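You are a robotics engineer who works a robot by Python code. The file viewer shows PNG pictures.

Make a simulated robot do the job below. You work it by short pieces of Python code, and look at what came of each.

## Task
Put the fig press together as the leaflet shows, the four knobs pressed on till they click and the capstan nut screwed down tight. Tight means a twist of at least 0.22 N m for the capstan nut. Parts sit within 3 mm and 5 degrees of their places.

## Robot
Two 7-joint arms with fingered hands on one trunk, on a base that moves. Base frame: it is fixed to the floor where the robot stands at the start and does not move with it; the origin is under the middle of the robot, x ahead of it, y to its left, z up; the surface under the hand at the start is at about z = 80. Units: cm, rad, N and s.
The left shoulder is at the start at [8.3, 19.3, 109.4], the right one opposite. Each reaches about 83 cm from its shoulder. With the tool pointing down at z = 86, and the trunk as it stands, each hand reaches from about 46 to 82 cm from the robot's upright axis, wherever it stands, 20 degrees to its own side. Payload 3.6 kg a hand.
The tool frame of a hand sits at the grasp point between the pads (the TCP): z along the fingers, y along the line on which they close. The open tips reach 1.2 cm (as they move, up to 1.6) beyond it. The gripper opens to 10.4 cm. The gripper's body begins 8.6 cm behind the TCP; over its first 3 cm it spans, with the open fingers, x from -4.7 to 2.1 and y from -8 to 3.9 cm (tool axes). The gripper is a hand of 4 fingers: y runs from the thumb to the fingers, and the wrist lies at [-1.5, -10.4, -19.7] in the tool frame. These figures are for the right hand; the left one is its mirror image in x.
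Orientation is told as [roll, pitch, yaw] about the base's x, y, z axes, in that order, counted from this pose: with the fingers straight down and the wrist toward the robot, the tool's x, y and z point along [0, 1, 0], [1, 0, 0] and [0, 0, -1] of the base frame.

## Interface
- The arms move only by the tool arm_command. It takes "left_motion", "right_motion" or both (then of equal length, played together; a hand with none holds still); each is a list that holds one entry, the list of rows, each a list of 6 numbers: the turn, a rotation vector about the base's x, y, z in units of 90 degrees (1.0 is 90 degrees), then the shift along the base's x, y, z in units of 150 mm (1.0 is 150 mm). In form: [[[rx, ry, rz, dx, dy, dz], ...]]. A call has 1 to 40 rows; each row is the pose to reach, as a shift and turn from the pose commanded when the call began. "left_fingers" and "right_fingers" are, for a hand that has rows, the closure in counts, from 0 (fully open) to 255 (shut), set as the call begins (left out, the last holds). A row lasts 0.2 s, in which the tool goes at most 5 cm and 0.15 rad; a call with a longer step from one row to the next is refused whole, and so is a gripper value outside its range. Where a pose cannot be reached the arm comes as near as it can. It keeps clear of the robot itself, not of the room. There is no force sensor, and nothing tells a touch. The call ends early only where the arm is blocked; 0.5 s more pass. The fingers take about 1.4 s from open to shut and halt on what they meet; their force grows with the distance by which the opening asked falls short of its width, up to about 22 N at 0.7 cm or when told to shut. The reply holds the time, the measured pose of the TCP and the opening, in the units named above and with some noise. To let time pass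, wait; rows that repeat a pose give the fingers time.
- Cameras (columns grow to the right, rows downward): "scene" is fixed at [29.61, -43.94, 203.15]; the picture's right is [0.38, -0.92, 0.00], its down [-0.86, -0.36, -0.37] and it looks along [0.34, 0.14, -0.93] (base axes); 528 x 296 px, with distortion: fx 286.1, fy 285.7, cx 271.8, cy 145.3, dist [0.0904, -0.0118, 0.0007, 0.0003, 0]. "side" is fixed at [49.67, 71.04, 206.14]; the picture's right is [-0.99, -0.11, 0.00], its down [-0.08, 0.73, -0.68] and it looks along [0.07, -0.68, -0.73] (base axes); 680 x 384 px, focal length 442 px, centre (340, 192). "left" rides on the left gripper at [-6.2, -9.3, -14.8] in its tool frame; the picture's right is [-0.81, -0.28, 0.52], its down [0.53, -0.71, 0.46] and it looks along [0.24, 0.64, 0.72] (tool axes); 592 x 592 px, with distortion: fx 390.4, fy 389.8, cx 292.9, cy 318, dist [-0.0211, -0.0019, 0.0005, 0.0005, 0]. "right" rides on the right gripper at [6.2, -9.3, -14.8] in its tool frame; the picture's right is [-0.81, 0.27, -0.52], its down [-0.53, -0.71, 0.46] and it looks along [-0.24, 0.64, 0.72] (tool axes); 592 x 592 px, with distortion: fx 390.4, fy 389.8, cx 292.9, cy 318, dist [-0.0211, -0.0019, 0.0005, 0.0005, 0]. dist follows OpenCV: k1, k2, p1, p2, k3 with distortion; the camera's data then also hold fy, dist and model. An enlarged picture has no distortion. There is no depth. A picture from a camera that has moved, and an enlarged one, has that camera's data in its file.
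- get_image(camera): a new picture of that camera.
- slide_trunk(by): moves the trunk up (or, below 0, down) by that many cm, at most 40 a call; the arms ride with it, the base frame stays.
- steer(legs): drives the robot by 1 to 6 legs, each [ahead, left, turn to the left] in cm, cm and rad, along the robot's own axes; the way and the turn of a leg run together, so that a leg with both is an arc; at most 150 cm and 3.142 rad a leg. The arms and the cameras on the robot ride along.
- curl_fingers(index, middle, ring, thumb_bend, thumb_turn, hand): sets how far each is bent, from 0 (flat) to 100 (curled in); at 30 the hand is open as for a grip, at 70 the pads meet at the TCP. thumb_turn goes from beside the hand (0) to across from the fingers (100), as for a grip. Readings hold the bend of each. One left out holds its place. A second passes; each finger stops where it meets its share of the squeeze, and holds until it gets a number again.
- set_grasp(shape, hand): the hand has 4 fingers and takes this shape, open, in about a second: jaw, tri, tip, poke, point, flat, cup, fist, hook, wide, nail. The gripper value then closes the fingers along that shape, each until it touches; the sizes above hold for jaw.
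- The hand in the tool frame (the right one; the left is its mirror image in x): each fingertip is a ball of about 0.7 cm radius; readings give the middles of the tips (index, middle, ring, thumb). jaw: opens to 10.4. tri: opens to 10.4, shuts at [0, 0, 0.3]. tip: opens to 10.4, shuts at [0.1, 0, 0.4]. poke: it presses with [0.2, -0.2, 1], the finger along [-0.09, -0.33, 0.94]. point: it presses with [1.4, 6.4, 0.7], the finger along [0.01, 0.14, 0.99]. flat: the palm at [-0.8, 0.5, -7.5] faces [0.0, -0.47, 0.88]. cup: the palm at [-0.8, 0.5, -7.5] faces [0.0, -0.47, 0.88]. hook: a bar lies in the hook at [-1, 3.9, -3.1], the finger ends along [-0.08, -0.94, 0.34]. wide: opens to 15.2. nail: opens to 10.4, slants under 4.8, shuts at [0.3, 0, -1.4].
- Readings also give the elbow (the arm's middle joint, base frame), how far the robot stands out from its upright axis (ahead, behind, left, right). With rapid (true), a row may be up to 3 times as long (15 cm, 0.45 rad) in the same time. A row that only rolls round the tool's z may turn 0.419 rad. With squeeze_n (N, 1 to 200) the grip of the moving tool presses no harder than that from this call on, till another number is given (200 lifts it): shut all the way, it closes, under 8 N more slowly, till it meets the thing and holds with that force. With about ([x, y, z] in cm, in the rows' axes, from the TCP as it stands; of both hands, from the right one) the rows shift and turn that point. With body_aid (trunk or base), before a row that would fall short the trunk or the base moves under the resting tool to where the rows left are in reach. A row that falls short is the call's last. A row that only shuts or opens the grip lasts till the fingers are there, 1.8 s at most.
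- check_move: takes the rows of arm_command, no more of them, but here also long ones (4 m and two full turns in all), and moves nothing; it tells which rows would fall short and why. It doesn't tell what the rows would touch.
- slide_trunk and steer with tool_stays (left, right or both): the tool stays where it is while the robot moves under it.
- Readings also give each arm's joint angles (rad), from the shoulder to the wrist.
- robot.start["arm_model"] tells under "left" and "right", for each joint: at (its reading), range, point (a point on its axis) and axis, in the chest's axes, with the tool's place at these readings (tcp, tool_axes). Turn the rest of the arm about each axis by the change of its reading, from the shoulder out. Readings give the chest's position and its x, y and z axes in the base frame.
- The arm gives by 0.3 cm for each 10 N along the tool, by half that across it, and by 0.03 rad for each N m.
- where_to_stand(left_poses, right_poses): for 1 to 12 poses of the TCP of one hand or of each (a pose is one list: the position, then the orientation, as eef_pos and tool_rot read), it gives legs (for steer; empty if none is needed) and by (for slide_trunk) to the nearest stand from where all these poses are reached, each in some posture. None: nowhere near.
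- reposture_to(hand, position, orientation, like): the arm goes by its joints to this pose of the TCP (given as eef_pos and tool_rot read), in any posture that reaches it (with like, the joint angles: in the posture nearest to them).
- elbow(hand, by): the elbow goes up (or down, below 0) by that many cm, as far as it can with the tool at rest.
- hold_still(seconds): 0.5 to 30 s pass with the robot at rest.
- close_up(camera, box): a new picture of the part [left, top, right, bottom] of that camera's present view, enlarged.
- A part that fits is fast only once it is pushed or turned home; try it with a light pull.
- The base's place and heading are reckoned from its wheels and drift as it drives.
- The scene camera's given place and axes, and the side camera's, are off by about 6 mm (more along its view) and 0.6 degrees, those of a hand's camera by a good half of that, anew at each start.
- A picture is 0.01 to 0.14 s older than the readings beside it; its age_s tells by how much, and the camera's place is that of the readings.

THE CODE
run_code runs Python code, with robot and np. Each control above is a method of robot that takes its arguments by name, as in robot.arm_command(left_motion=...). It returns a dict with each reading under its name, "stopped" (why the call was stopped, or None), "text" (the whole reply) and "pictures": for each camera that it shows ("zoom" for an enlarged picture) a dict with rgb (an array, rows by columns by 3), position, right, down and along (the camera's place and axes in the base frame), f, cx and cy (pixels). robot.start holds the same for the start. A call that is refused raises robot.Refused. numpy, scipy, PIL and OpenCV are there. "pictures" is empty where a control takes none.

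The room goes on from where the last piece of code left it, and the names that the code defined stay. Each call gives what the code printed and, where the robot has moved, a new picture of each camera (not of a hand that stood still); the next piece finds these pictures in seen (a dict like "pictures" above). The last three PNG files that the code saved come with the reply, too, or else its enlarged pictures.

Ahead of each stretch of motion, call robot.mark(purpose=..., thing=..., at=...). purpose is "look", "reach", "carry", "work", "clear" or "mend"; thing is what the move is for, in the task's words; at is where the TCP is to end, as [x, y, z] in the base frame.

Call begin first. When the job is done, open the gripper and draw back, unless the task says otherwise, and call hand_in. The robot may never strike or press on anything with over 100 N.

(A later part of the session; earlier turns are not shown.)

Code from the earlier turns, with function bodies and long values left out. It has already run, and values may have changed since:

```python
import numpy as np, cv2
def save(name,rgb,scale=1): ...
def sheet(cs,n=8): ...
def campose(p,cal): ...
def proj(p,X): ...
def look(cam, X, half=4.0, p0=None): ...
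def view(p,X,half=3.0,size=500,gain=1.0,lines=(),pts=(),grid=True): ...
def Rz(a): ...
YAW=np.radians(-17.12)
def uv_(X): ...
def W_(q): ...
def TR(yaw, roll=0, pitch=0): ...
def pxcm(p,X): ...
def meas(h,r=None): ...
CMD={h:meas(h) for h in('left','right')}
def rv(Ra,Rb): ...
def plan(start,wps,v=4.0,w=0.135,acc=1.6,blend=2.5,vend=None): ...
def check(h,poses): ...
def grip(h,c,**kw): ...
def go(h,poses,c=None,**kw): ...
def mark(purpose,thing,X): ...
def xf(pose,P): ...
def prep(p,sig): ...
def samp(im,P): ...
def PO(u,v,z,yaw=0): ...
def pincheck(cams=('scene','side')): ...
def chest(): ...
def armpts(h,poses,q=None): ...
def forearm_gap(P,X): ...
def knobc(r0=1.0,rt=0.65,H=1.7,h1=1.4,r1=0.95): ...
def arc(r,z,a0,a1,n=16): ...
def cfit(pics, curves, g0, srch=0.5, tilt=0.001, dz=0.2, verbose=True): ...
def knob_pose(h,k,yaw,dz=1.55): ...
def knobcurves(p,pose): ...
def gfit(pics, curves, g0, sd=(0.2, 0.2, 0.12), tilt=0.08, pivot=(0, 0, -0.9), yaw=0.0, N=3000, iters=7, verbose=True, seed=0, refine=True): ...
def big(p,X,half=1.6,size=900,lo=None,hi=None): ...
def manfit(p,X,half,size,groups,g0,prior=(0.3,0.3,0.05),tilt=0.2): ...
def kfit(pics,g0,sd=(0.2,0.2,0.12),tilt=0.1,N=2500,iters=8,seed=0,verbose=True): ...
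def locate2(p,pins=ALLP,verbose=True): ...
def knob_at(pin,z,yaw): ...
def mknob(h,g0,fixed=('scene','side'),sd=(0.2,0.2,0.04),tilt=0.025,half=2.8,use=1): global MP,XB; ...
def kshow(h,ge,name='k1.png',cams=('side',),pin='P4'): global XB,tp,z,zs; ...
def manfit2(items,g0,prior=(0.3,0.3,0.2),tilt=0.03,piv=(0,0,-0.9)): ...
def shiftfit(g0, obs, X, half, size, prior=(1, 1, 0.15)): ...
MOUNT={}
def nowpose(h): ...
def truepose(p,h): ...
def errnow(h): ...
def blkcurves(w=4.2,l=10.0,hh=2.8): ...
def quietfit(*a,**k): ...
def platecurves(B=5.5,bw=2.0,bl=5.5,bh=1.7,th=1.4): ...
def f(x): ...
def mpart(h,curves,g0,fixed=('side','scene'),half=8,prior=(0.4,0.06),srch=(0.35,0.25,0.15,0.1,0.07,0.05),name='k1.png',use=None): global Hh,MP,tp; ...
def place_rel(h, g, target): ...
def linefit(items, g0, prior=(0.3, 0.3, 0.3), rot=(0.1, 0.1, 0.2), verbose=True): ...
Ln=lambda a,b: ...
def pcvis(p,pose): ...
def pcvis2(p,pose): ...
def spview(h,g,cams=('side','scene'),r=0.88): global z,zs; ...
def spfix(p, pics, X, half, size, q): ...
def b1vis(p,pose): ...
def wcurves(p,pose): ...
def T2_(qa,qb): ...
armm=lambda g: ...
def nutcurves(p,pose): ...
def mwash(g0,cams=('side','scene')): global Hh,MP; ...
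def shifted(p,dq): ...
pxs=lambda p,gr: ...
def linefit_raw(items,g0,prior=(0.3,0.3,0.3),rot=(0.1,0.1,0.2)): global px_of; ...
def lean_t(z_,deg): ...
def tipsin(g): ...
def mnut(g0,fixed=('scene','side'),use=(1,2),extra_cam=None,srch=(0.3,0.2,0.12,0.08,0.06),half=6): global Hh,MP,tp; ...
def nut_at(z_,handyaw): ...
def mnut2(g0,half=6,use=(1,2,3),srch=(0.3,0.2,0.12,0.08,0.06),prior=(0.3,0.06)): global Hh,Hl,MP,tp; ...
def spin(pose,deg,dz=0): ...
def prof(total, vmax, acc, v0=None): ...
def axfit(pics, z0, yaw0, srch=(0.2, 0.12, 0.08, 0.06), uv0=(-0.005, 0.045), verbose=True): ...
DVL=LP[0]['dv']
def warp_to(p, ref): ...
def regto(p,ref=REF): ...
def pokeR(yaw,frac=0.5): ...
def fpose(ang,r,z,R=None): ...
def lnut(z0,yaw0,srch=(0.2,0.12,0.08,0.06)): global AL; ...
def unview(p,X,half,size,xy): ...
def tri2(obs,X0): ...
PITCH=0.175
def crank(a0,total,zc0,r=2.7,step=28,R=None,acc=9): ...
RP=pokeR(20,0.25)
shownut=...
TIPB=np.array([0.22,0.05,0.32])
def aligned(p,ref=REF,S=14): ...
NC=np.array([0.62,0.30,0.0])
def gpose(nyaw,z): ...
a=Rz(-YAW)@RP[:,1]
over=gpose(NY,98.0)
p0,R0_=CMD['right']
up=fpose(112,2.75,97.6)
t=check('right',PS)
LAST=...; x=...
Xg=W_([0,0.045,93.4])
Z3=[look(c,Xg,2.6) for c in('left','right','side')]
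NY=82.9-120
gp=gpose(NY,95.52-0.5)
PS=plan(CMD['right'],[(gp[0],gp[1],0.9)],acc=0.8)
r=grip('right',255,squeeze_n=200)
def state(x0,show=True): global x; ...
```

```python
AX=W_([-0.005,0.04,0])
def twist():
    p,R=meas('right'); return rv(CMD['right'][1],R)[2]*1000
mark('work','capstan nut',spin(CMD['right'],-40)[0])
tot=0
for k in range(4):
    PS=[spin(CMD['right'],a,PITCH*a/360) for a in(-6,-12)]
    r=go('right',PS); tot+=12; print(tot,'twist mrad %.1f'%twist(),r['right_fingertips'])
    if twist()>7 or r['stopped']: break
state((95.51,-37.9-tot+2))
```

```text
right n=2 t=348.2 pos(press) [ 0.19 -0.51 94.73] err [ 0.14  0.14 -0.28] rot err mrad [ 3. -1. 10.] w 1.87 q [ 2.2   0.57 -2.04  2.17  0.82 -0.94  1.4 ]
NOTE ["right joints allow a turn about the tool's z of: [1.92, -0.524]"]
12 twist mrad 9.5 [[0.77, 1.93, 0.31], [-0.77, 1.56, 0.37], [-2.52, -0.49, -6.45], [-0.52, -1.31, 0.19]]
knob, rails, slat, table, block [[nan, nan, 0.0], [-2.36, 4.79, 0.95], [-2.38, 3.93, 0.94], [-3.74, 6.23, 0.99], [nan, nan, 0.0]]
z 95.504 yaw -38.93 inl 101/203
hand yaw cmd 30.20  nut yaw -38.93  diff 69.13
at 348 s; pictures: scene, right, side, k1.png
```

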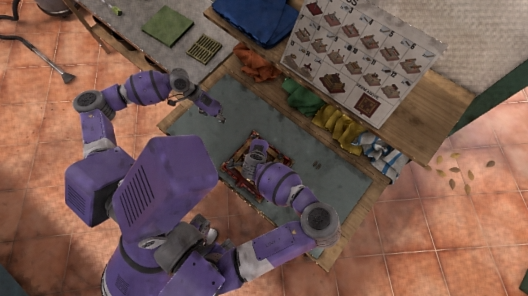

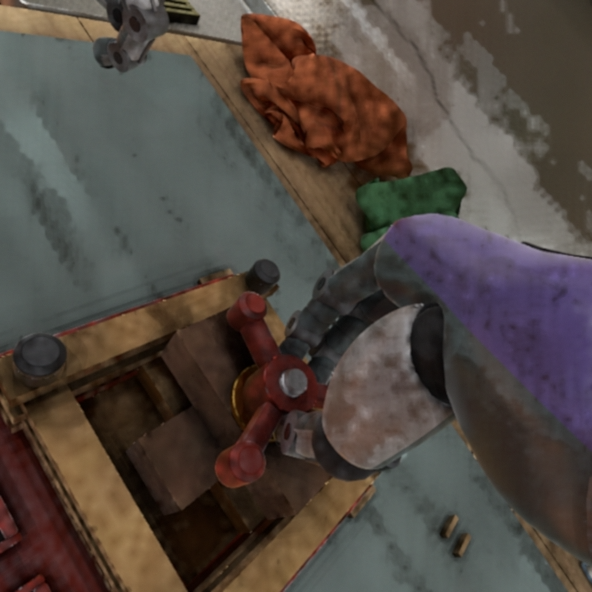

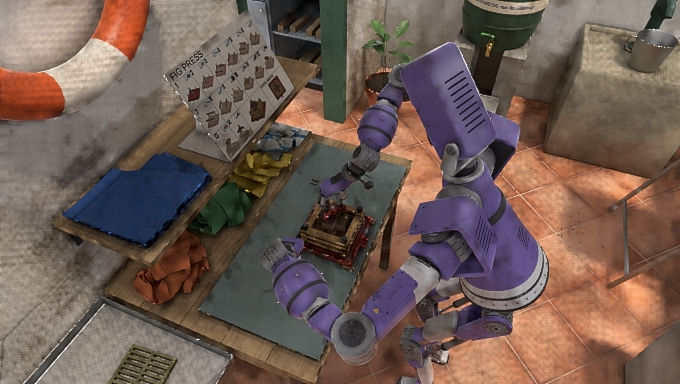

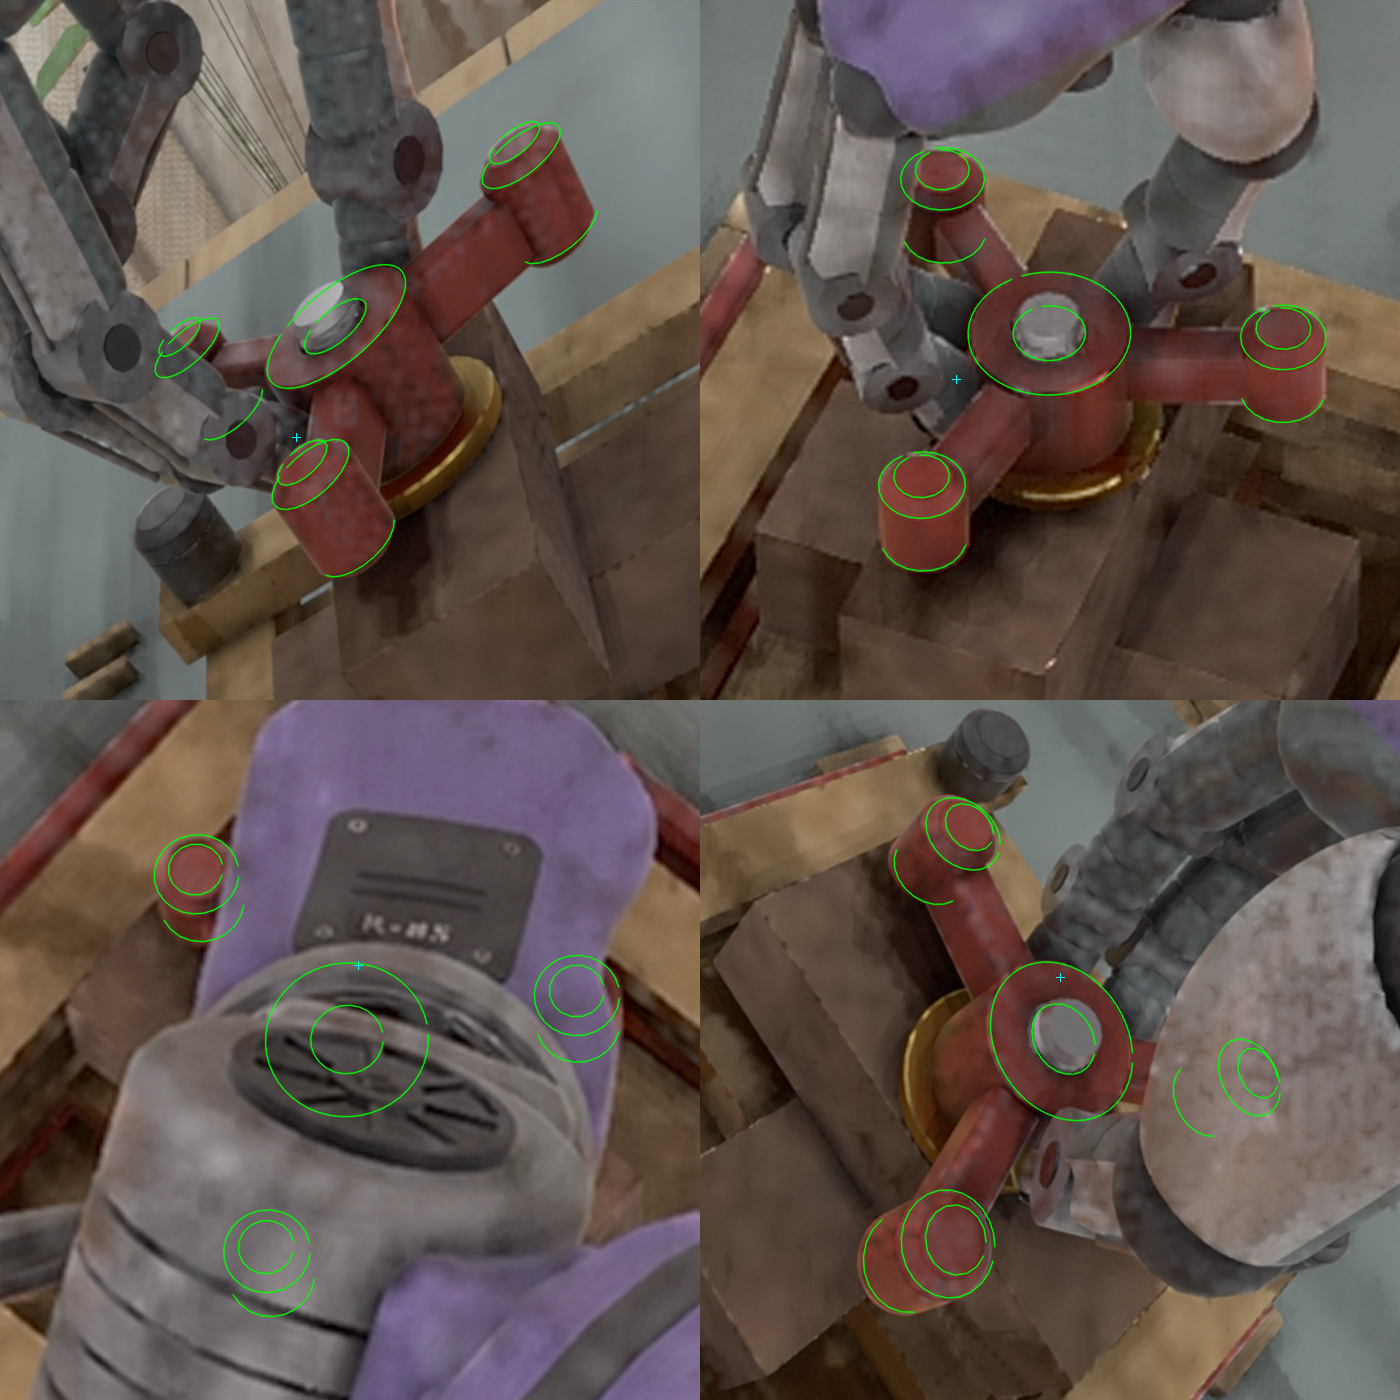

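```python
mark('work','capstan nut',spin(CMD['right'],-9)[0])
r=go('right',[spin(CMD['right'],a) for a in(-3,-6,-9)]); print('twist mrad %.1f'%twist(),r['right_fingertips'],r['right_bend'])
state((95.5,-40.5))
```

```text
right n=3 t=349.3 pos(press) [ 0.02 -0.67 94.82] err [ 0.08 -0.02 -0.19] rot err mrad [ 2. -5. 10.] w 1.89 q [ 2.2   0.53 -2.03  2.19  0.8  -1.08  1.57]
NOTE ["right joints allow a turn about the tool's z of: [1.745, -0.698]"]
twist mrad 9.6 [[0.77, 1.93, 0.31], [-0.77, 1.56, 0.37], [-2.51, -0.41, -6.62], [-0.45, -1.25, 0.05]] [61.0, 63.0, 100.0, 63.0, 100.0]
knob, rails, slat, table, block [[-0.89, 2.89, 0.95], [-2.43, 0.88, 0.97], [-1.82, 0.06, 0.91], [-3.28, 2.77, 0.99], [nan, nan, 0.0]]
z 95.448 yaw -41.83 inl 82/171
hand yaw cmd 21.20  nut yaw -41.83  diff 63.03
at 349 s; pictures: scene, right, side, k1.png
```

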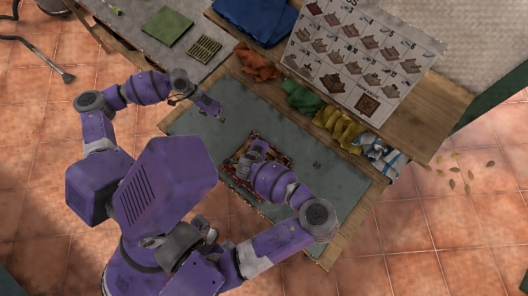

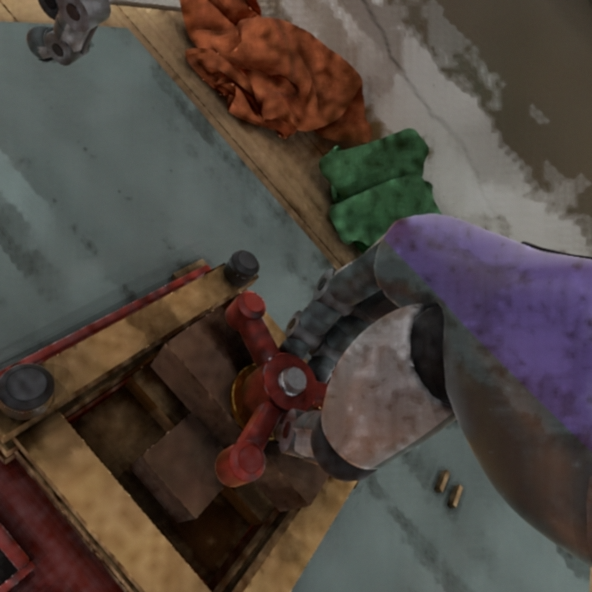

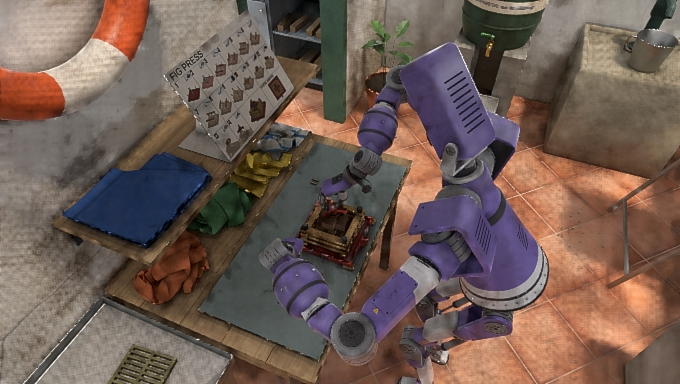

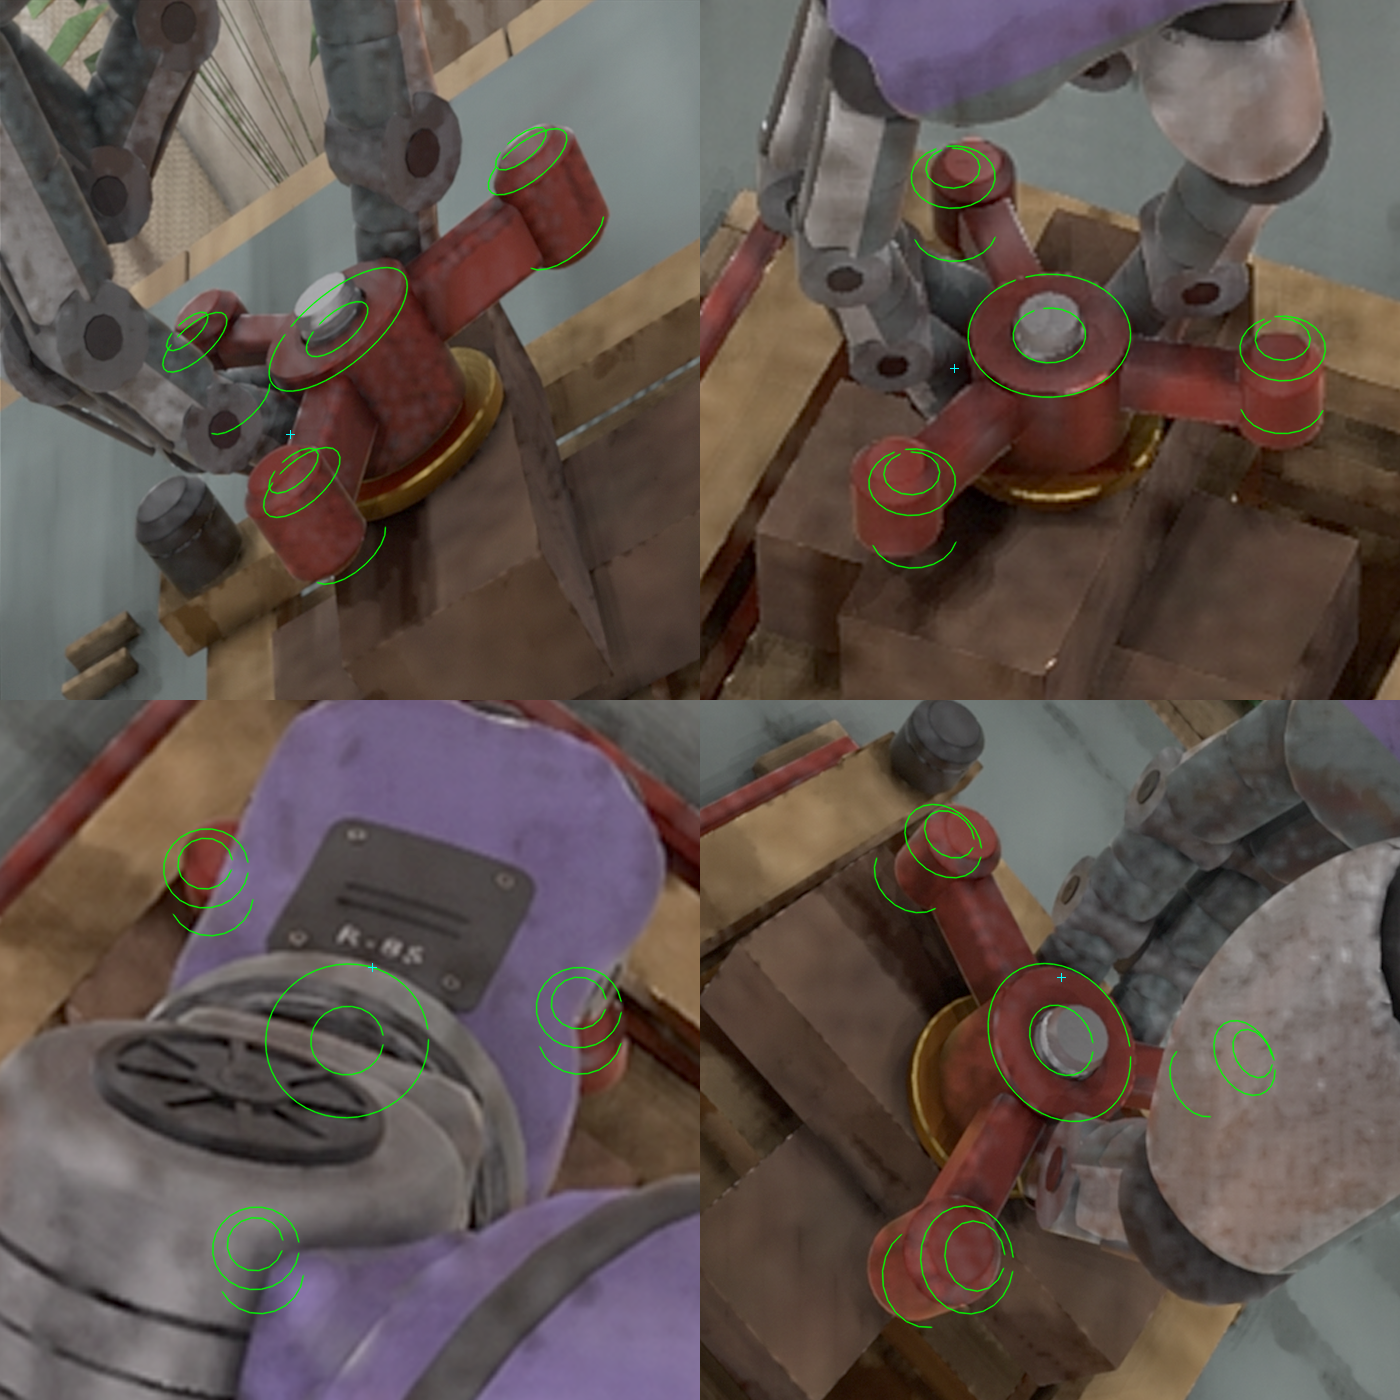

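```python
def state(x0,show=True):
    global x,AL
    p=look('left',W_([0,0.045,94.8]),6); AL=aligned(p)
    zsd=look('side',W_([0,0,95]),7)
    best=None
    for dy in(-10,-5,0,5,10):
        xx=axfit([AL,zsd],x0[0],x0[1]+dy,srch=(0.2,0.12,0.08),verbose=False)
        gq=PO(-0.005,0.045,*xx); sc=0
        for q in(AL,zsd):
            k=pxcm(q,gq[0]); im=prep(q,round(max(0.7,k/60),1))
            for c in nutcurves(q,gq)[2:]:
                u=proj(q,xf(gq,c)); t=np.gradient(u,axis=0); n=np.c_[t[:,1],-t[:,0]]; n/=np.linalg.norm(n,axis=1)[:,None]+1e-9
                sc+=np.minimum(np.linalg.norm(samp(im,u+0.7*n)-samp(im,u-0.7*n),axis=-1),15).sum()
        if best is None or sc>best[0]: best=(sc,xx)
    x=axfit([AL,zsd],*best[1],srch=(0.08,0.06))
    a=Rz(-YAW)@CMD['right'][1][:,1]; hy=np.degrees(np.arctan2(a[1],a[0]))
    print('hand yaw cmd %.2f  nut yaw %.2f  diff %.2f'%(hy,x[1],(hy-x[1])%120))
    if show: shownut(x)
state((95.5,-47))
```

```text
knob, rails, slat, table, block [[-0.87, 2.9, 0.95], [-2.43, 0.88, 0.97], [-1.78, 0.07, 0.91], [-3.28, 2.75, 0.99], [nan, nan, 0.0]]
z 95.548 yaw -46.87 inl 169/418
hand yaw cmd 21.20  nut yaw -46.87  diff 68.07
at 349 s; pictures: k1.png
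```

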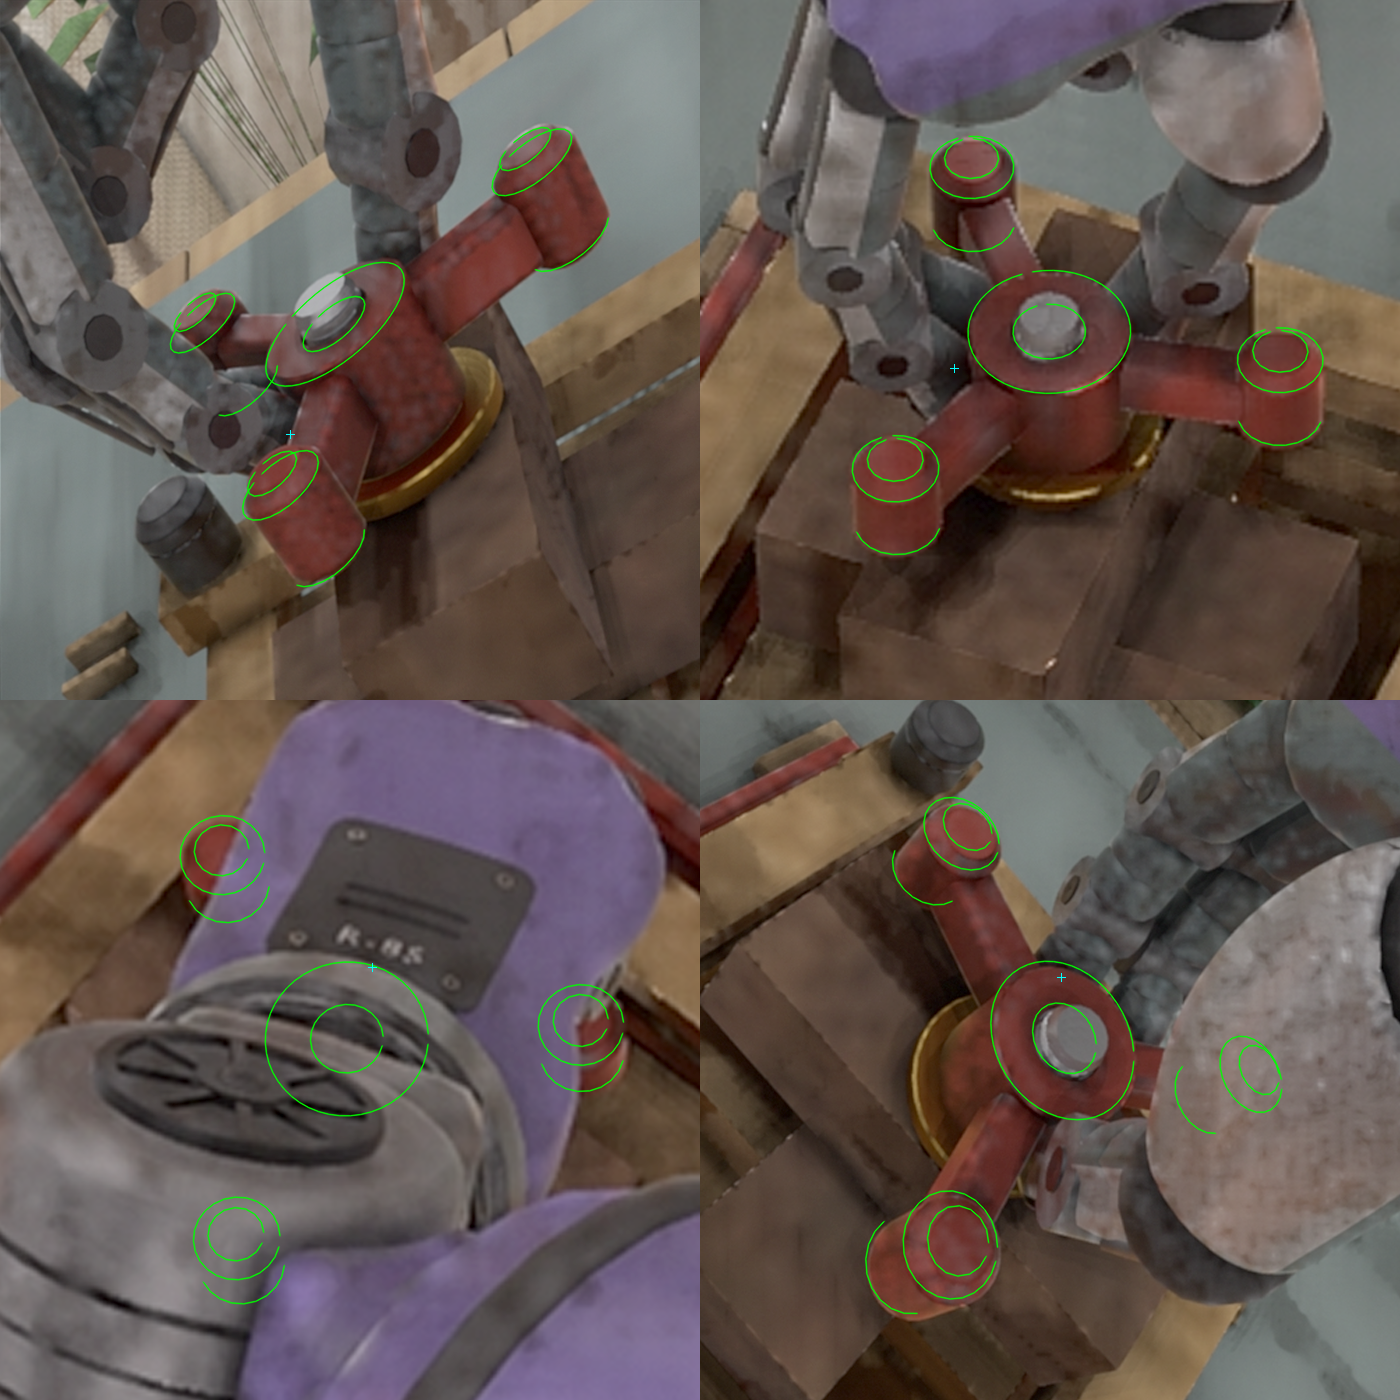

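```python
def stroke(deg,vmax=6,acc=3):
    mark('work','capstan nut',spin(CMD['right'],-deg)[0])
    r=go('right',[spin(CMD['right'],a) for a in prof(-deg,vmax,acc,v0=0.7)]); print('twist mrad %.1f'%twist(),r['right_fingertips'],r['right_bend'])
stroke(20)
state((95.5,x[1]-16))
```

```text
right n=5 t=350.7 pos(press) [-0.03 -0.86 94.76] err [ 0.26 -0.27 -0.25] rot err mrad [-5. -3. 11.] w 1.84 q [ 2.15  0.42 -1.98  2.17  0.84 -1.36  1.89]
NOTE ["right joints allow a turn about the tool's z of: [1.396, -1.047]"]
twist mrad 10.7 [[0.89, 1.71, 0.28], [-0.33, 1.82, 0.46], [-2.51, -0.41, -6.62], [-0.45, -1.25, 0.05]] [63.0, 60.0, 100.0, 64.0, 100.0]
knob, rails, slat, table, block [[0.61, 0.31, 0.98], [0.71, 0.9, 0.97], [1.08, -1.02, 0.93], [-0.42, 1.61, 0.98], [nan, nan, 0.0]]
z 95.513 yaw -53.50 inl 198/423
hand yaw cmd 1.20  nut yaw -53.50  diff 54.70
at 351 s; pictures: scene, right, side, k1.png
```

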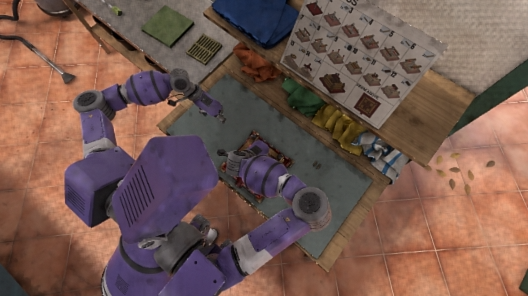

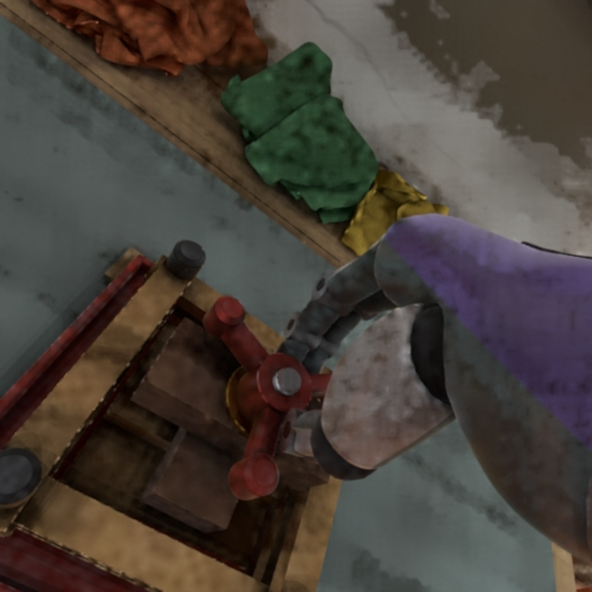

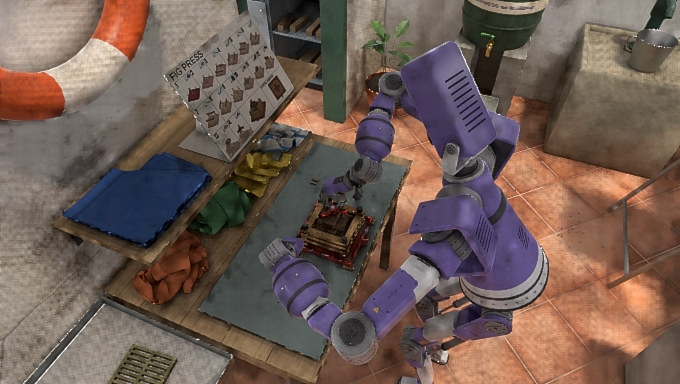

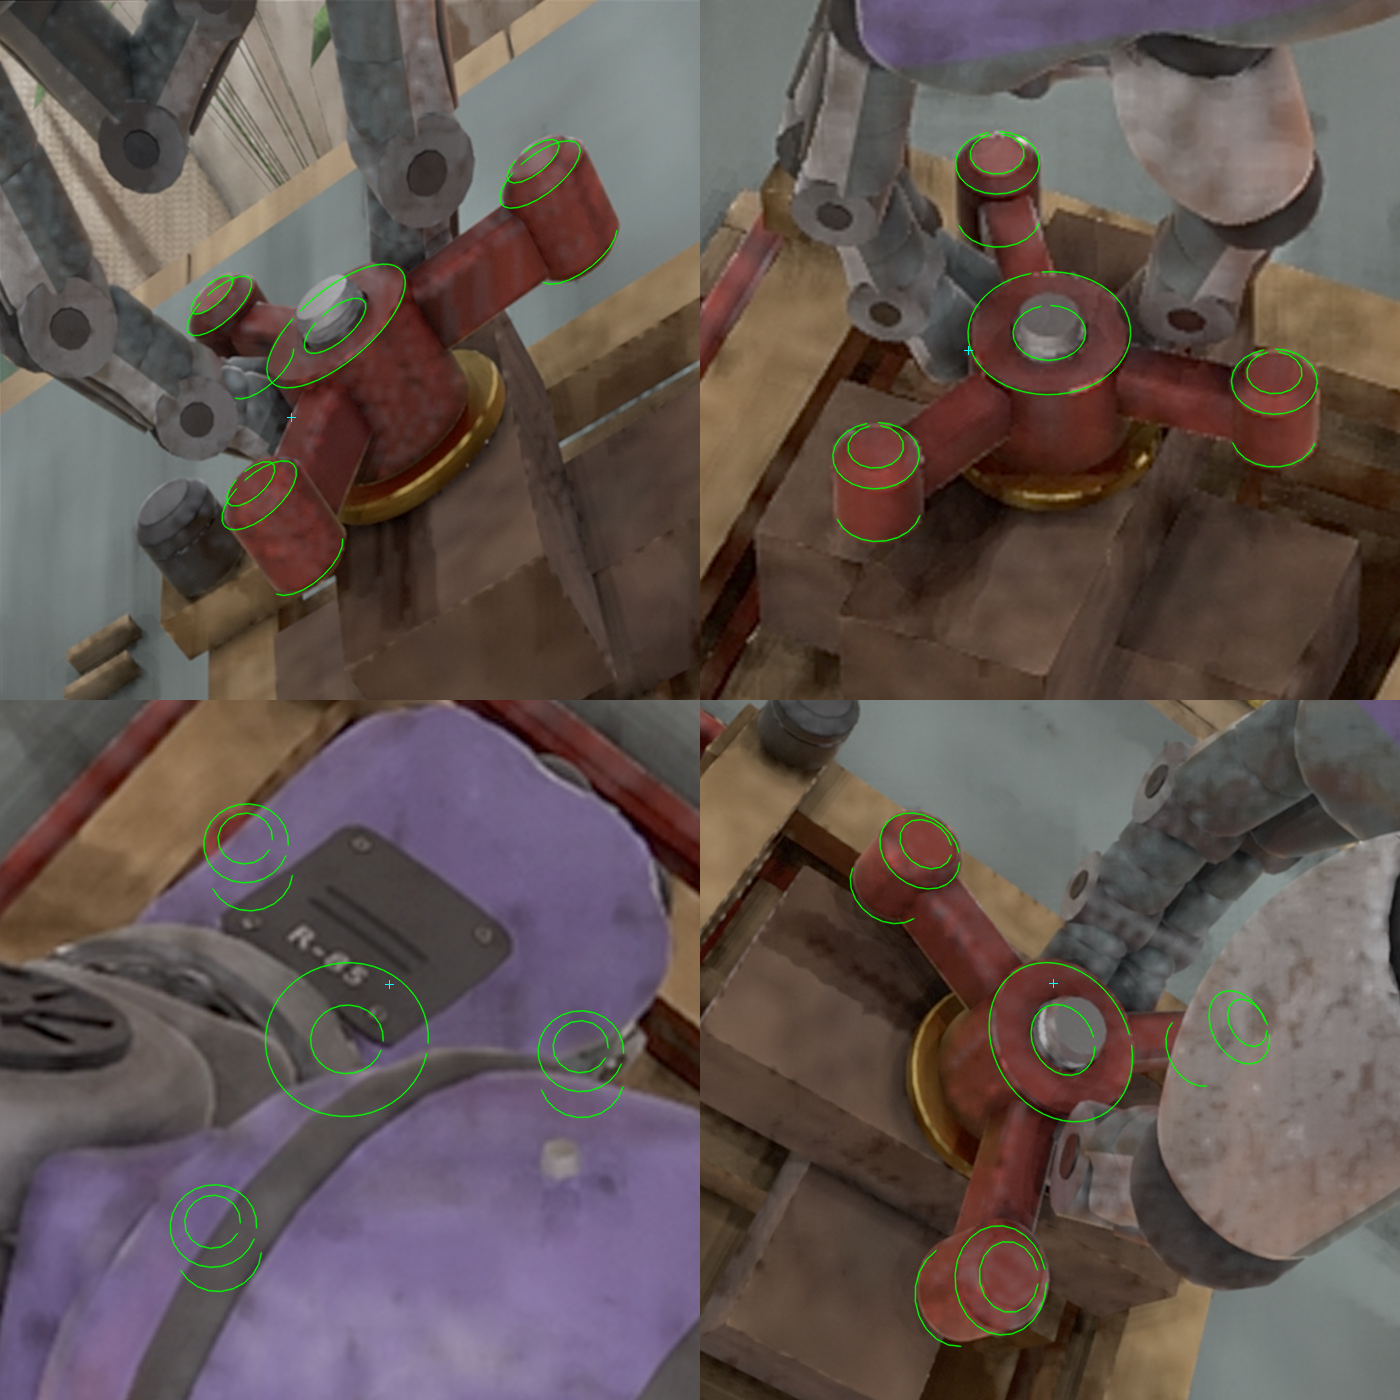

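```python
TW=[]
def twcam():
    p=robot.get_image(camera='right')['pictures']['right']; p['cam']='right'
    C,R=campose(p,np.zeros(6)); Rt=R@MOUNT['right'][1].T
    return (rv(CMD['right'][1],Rt)@Rz(YAW)*1000).round(1)
print('cam twist before',twcam(),LAST['right_joint angles'])
stroke(12,vmax=4,acc=2)
print('cam twist after',twcam(),LAST['right_joint angles'])
state((95.5,x[1]-4))
```

```text
cam twist before [-3.1 -5.4 12.5] [2.15, 0.421, -1.977, 2.173, 0.841, -1.365, 1.892]
right n=5 t=352.2 pos(press) [-0.09 -0.43 94.81] err [ 0.32  0.08 -0.2 ] rot err mrad [ 4. -9. 13.] w 1.87 q [ 2.12  0.35 -1.94  2.14  0.89 -1.52  2.07]
NOTE ["right joints allow a turn about the tool's z of: [1.222, -1.222]"]
twist mrad 13.1 [[0.78, 1.6, 0.18], [-0.72, 2.21, 0.57], [-2.51, -0.41, -6.62], [-1.24, -0.85, -0.1]] [64.0, 57.0, 100.0, 64.0, 100.0]
cam twist after [  7.3 -12.   16.1] [2.115, 0.353, -1.936, 2.136, 0.892, -1.517, 2.072]
knob, rails, slat, table, block [[1.87, -0.39, 0.98], [-0.17, 0.93, 0.95], [2.08, -0.93, 0.92], [-0.25, 2.34, 0.99], [nan, nan, 0.0]]
z 95.505 yaw -53.43 inl 194/422
hand yaw cmd -10.80  nut yaw -53.43  diff 42.63
at 352 s; pictures: scene, right, side, k1.png
```

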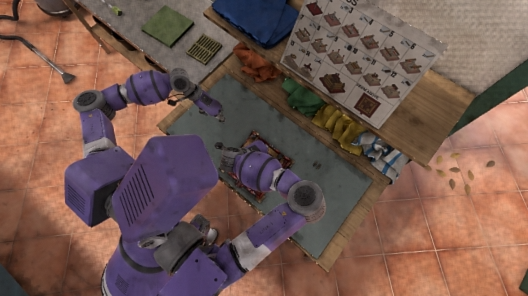

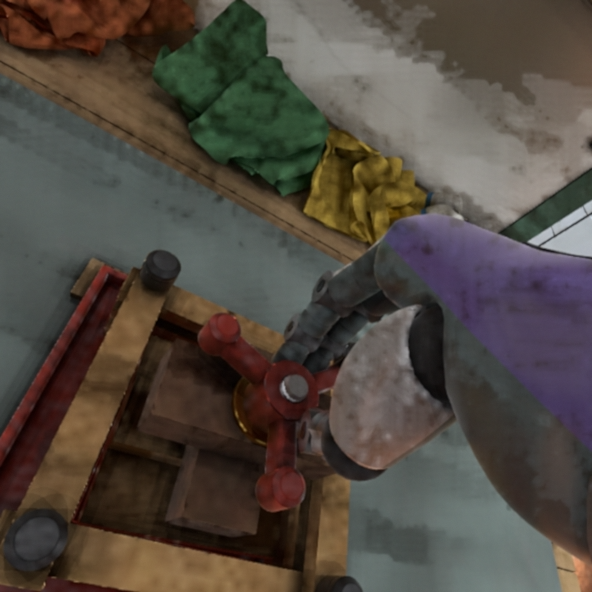

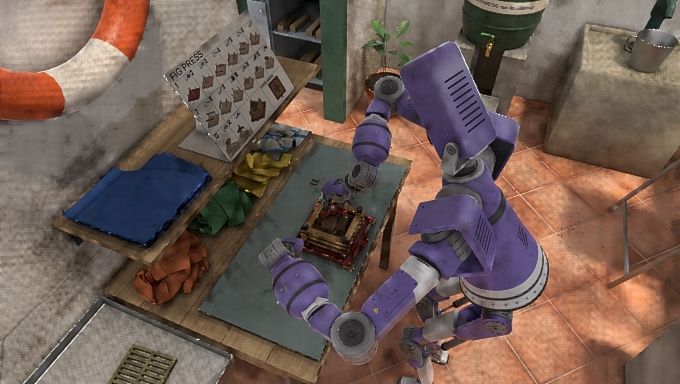

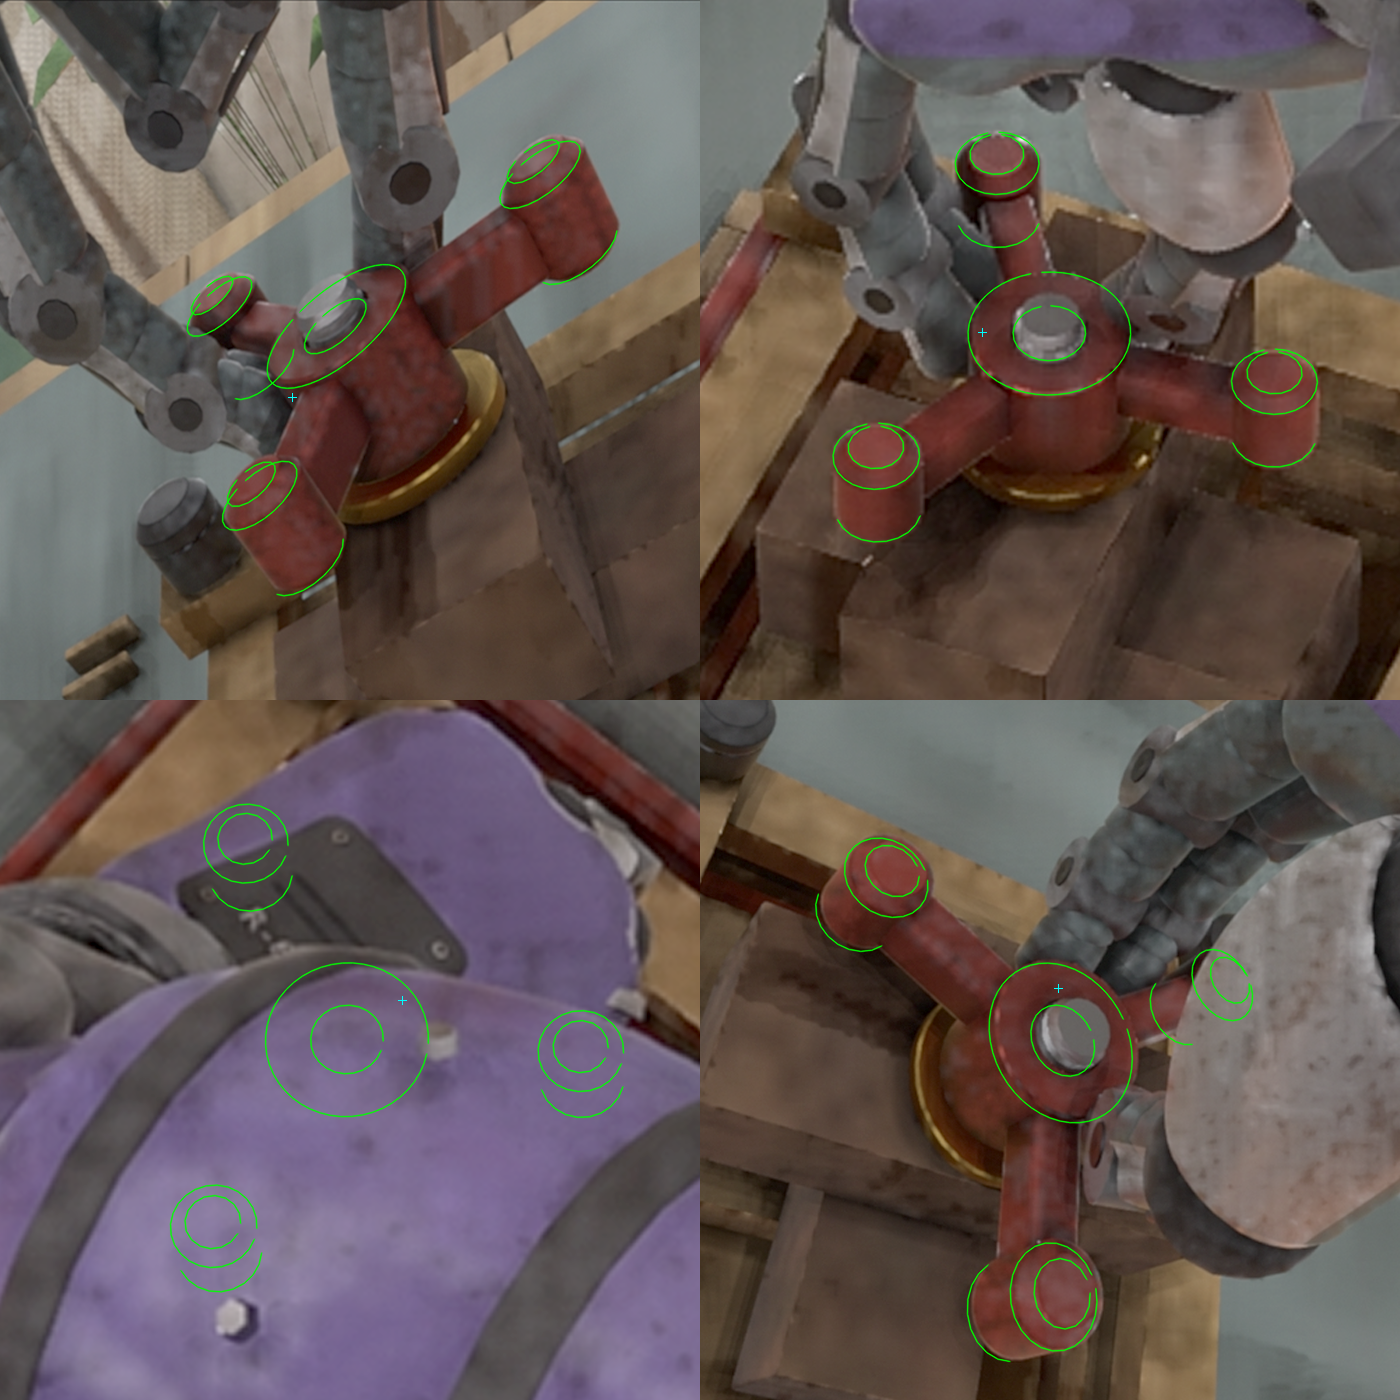

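```python
JL=[(LAST['right_joint angles'],LAST['right_tool_rot'],LAST['right_eef_pos'])]
mark('work','capstan nut',CMD['right'][0])
r=grip('right',145); print('twist mrad %.1f'%twist(),r['right_fingertips'],r['right_bend'])
JL.append((LAST['right_joint angles'],LAST['right_tool_rot'],LAST['right_eef_pos']))
print('cam twist',twcam(),LAST['right_joint angles'])
state((95.5,x[1]-2))
```

```text
right n=1 t=353.7 pos(press) [ 0.2  -1.07 95.12] err [ 0.62 -0.56  0.11] rot err mrad [ 2. -0. 13.] w 4.73 q [ 2.12  0.37 -1.93  2.13  0.91 -1.51  2.05]
NOTE ["right joints allow a turn about the tool's z of: [1.222, -1.222]"]
twist mrad 13.1 [[0.89, 2.91, 0.44], [-0.92, 3.31, 0.41], [-2.5, -0.66, -5.59], [-0.65, -2.48, 0.21]] [53.0, 50.0, 95.0, 51.0, 100.0]
cam twist [ 1.2  0.6 17. ] [2.122, 0.368, -1.932, 2.135, 0.906, -1.51, 2.049]
knob, rails, slat, table, block [[12.88, 8.03, 0.85], [4.73, 0.08, 0.97], [8.65, -0.2, 0.88], [-1.95, 1.0, 0.58], [nan, nan, 0.0]]
z 95.448 yaw -54.03 inl 172/368
hand yaw cmd -10.80  nut yaw -54.03  diff 43.23
at 354 s; pictures: scene, right, side, k1.png
```

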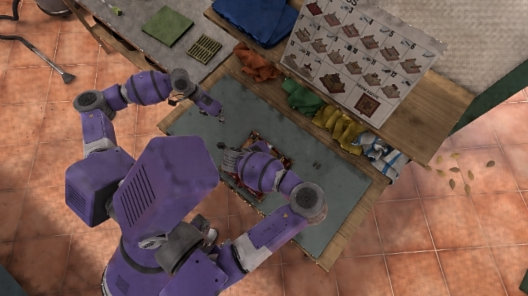

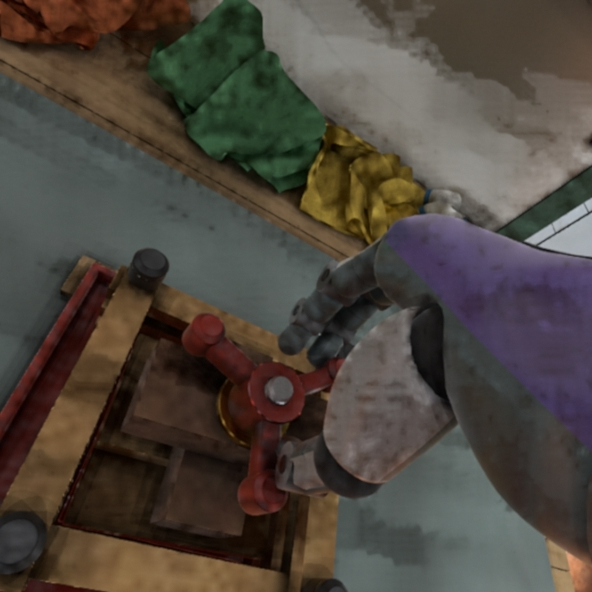

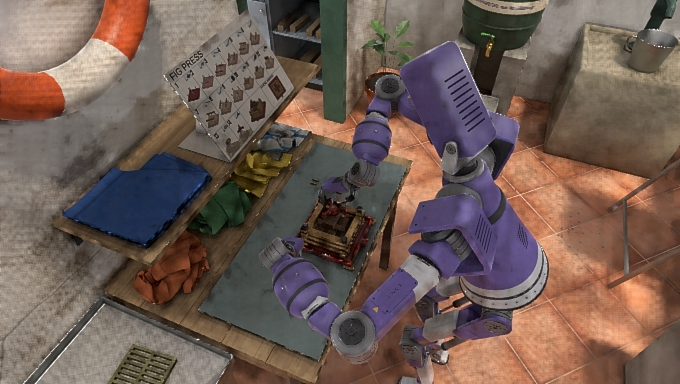

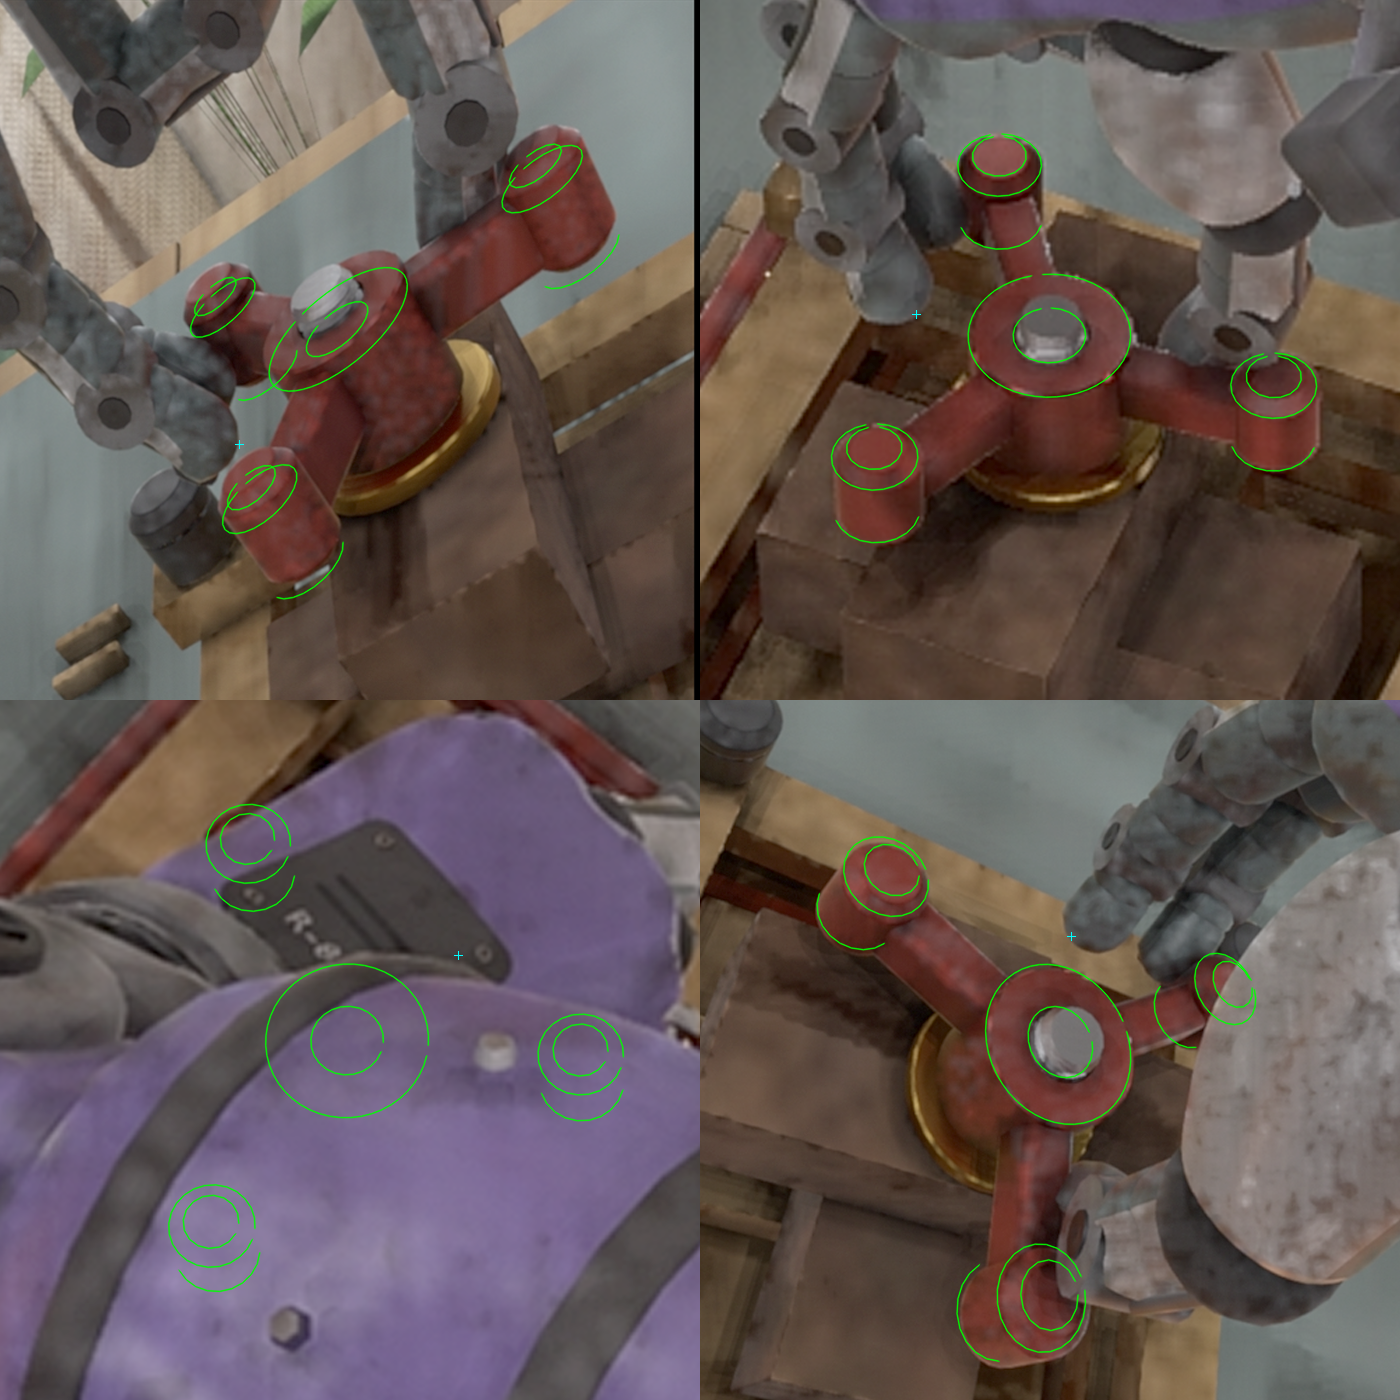

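```python
c0=CMD['right']
a1=spin(c0,30); a2=spin(c0,33,4.5)
PS=[spin(c0,a) for a in(5,13,21,28)]+[spin(c0,31.5,0.6),spin(c0,32.5,2.0),spin(c0,33,3.6),spin(c0,33,4.5)]
t=check('right',PS); print(t)
if 'fall short' not in t:
    mark('clear','capstan nut',PS[-1][0])
    r=go('right',PS); print('twist mrad %.1f'%twist(),r['right_fingertips'],r['right_bend'],twcam())
    state((95.5,-53.5))
```

```text
every row is in reach
right fingertips at the last pose, as now bent (base frame): [[64.5, -23.4, 99.0], [65.1, -25.2, 99.0], [61.3, -27.1, 105.0], [59.2, -25.4, 99.2]]
right n=8 t=355.7 pos(press) [-0.09 -0.67 99.44] err [-0.04 -0.02 -0.07] rot err mrad [-3.  2. -3.] w 4.56 q [ 2.27  0.55 -1.97  2.21  0.94 -1.09  1.5 ]
NOTE ["right joints allow a turn about the tool's z of: [1.92, -0.698]"]
twist mrad -2.8 [[0.89, 2.91, 0.44], [-0.92, 2.92, 0.43], [-2.43, -0.74, -5.51], [-0.07, -2.98, 0.27]] [53.0, 53.0, 95.0, 52.0, 100.0] [-1.6  4.1 -0. ]
knob, rails, slat, table, block [[0.67, 0.41, 0.98], [-0.81, 2.18, 0.98], [0.59, 0.76, 0.89], [-1.56, 2.71, 0.97], [11.33, -7.37, 0.66]]
z 95.504 yaw -53.65 inl 202/424
hand yaw cmd 22.20  nut yaw -53.65  diff 75.85
at 356 s; pictures: scene, right, side, k1.png
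```

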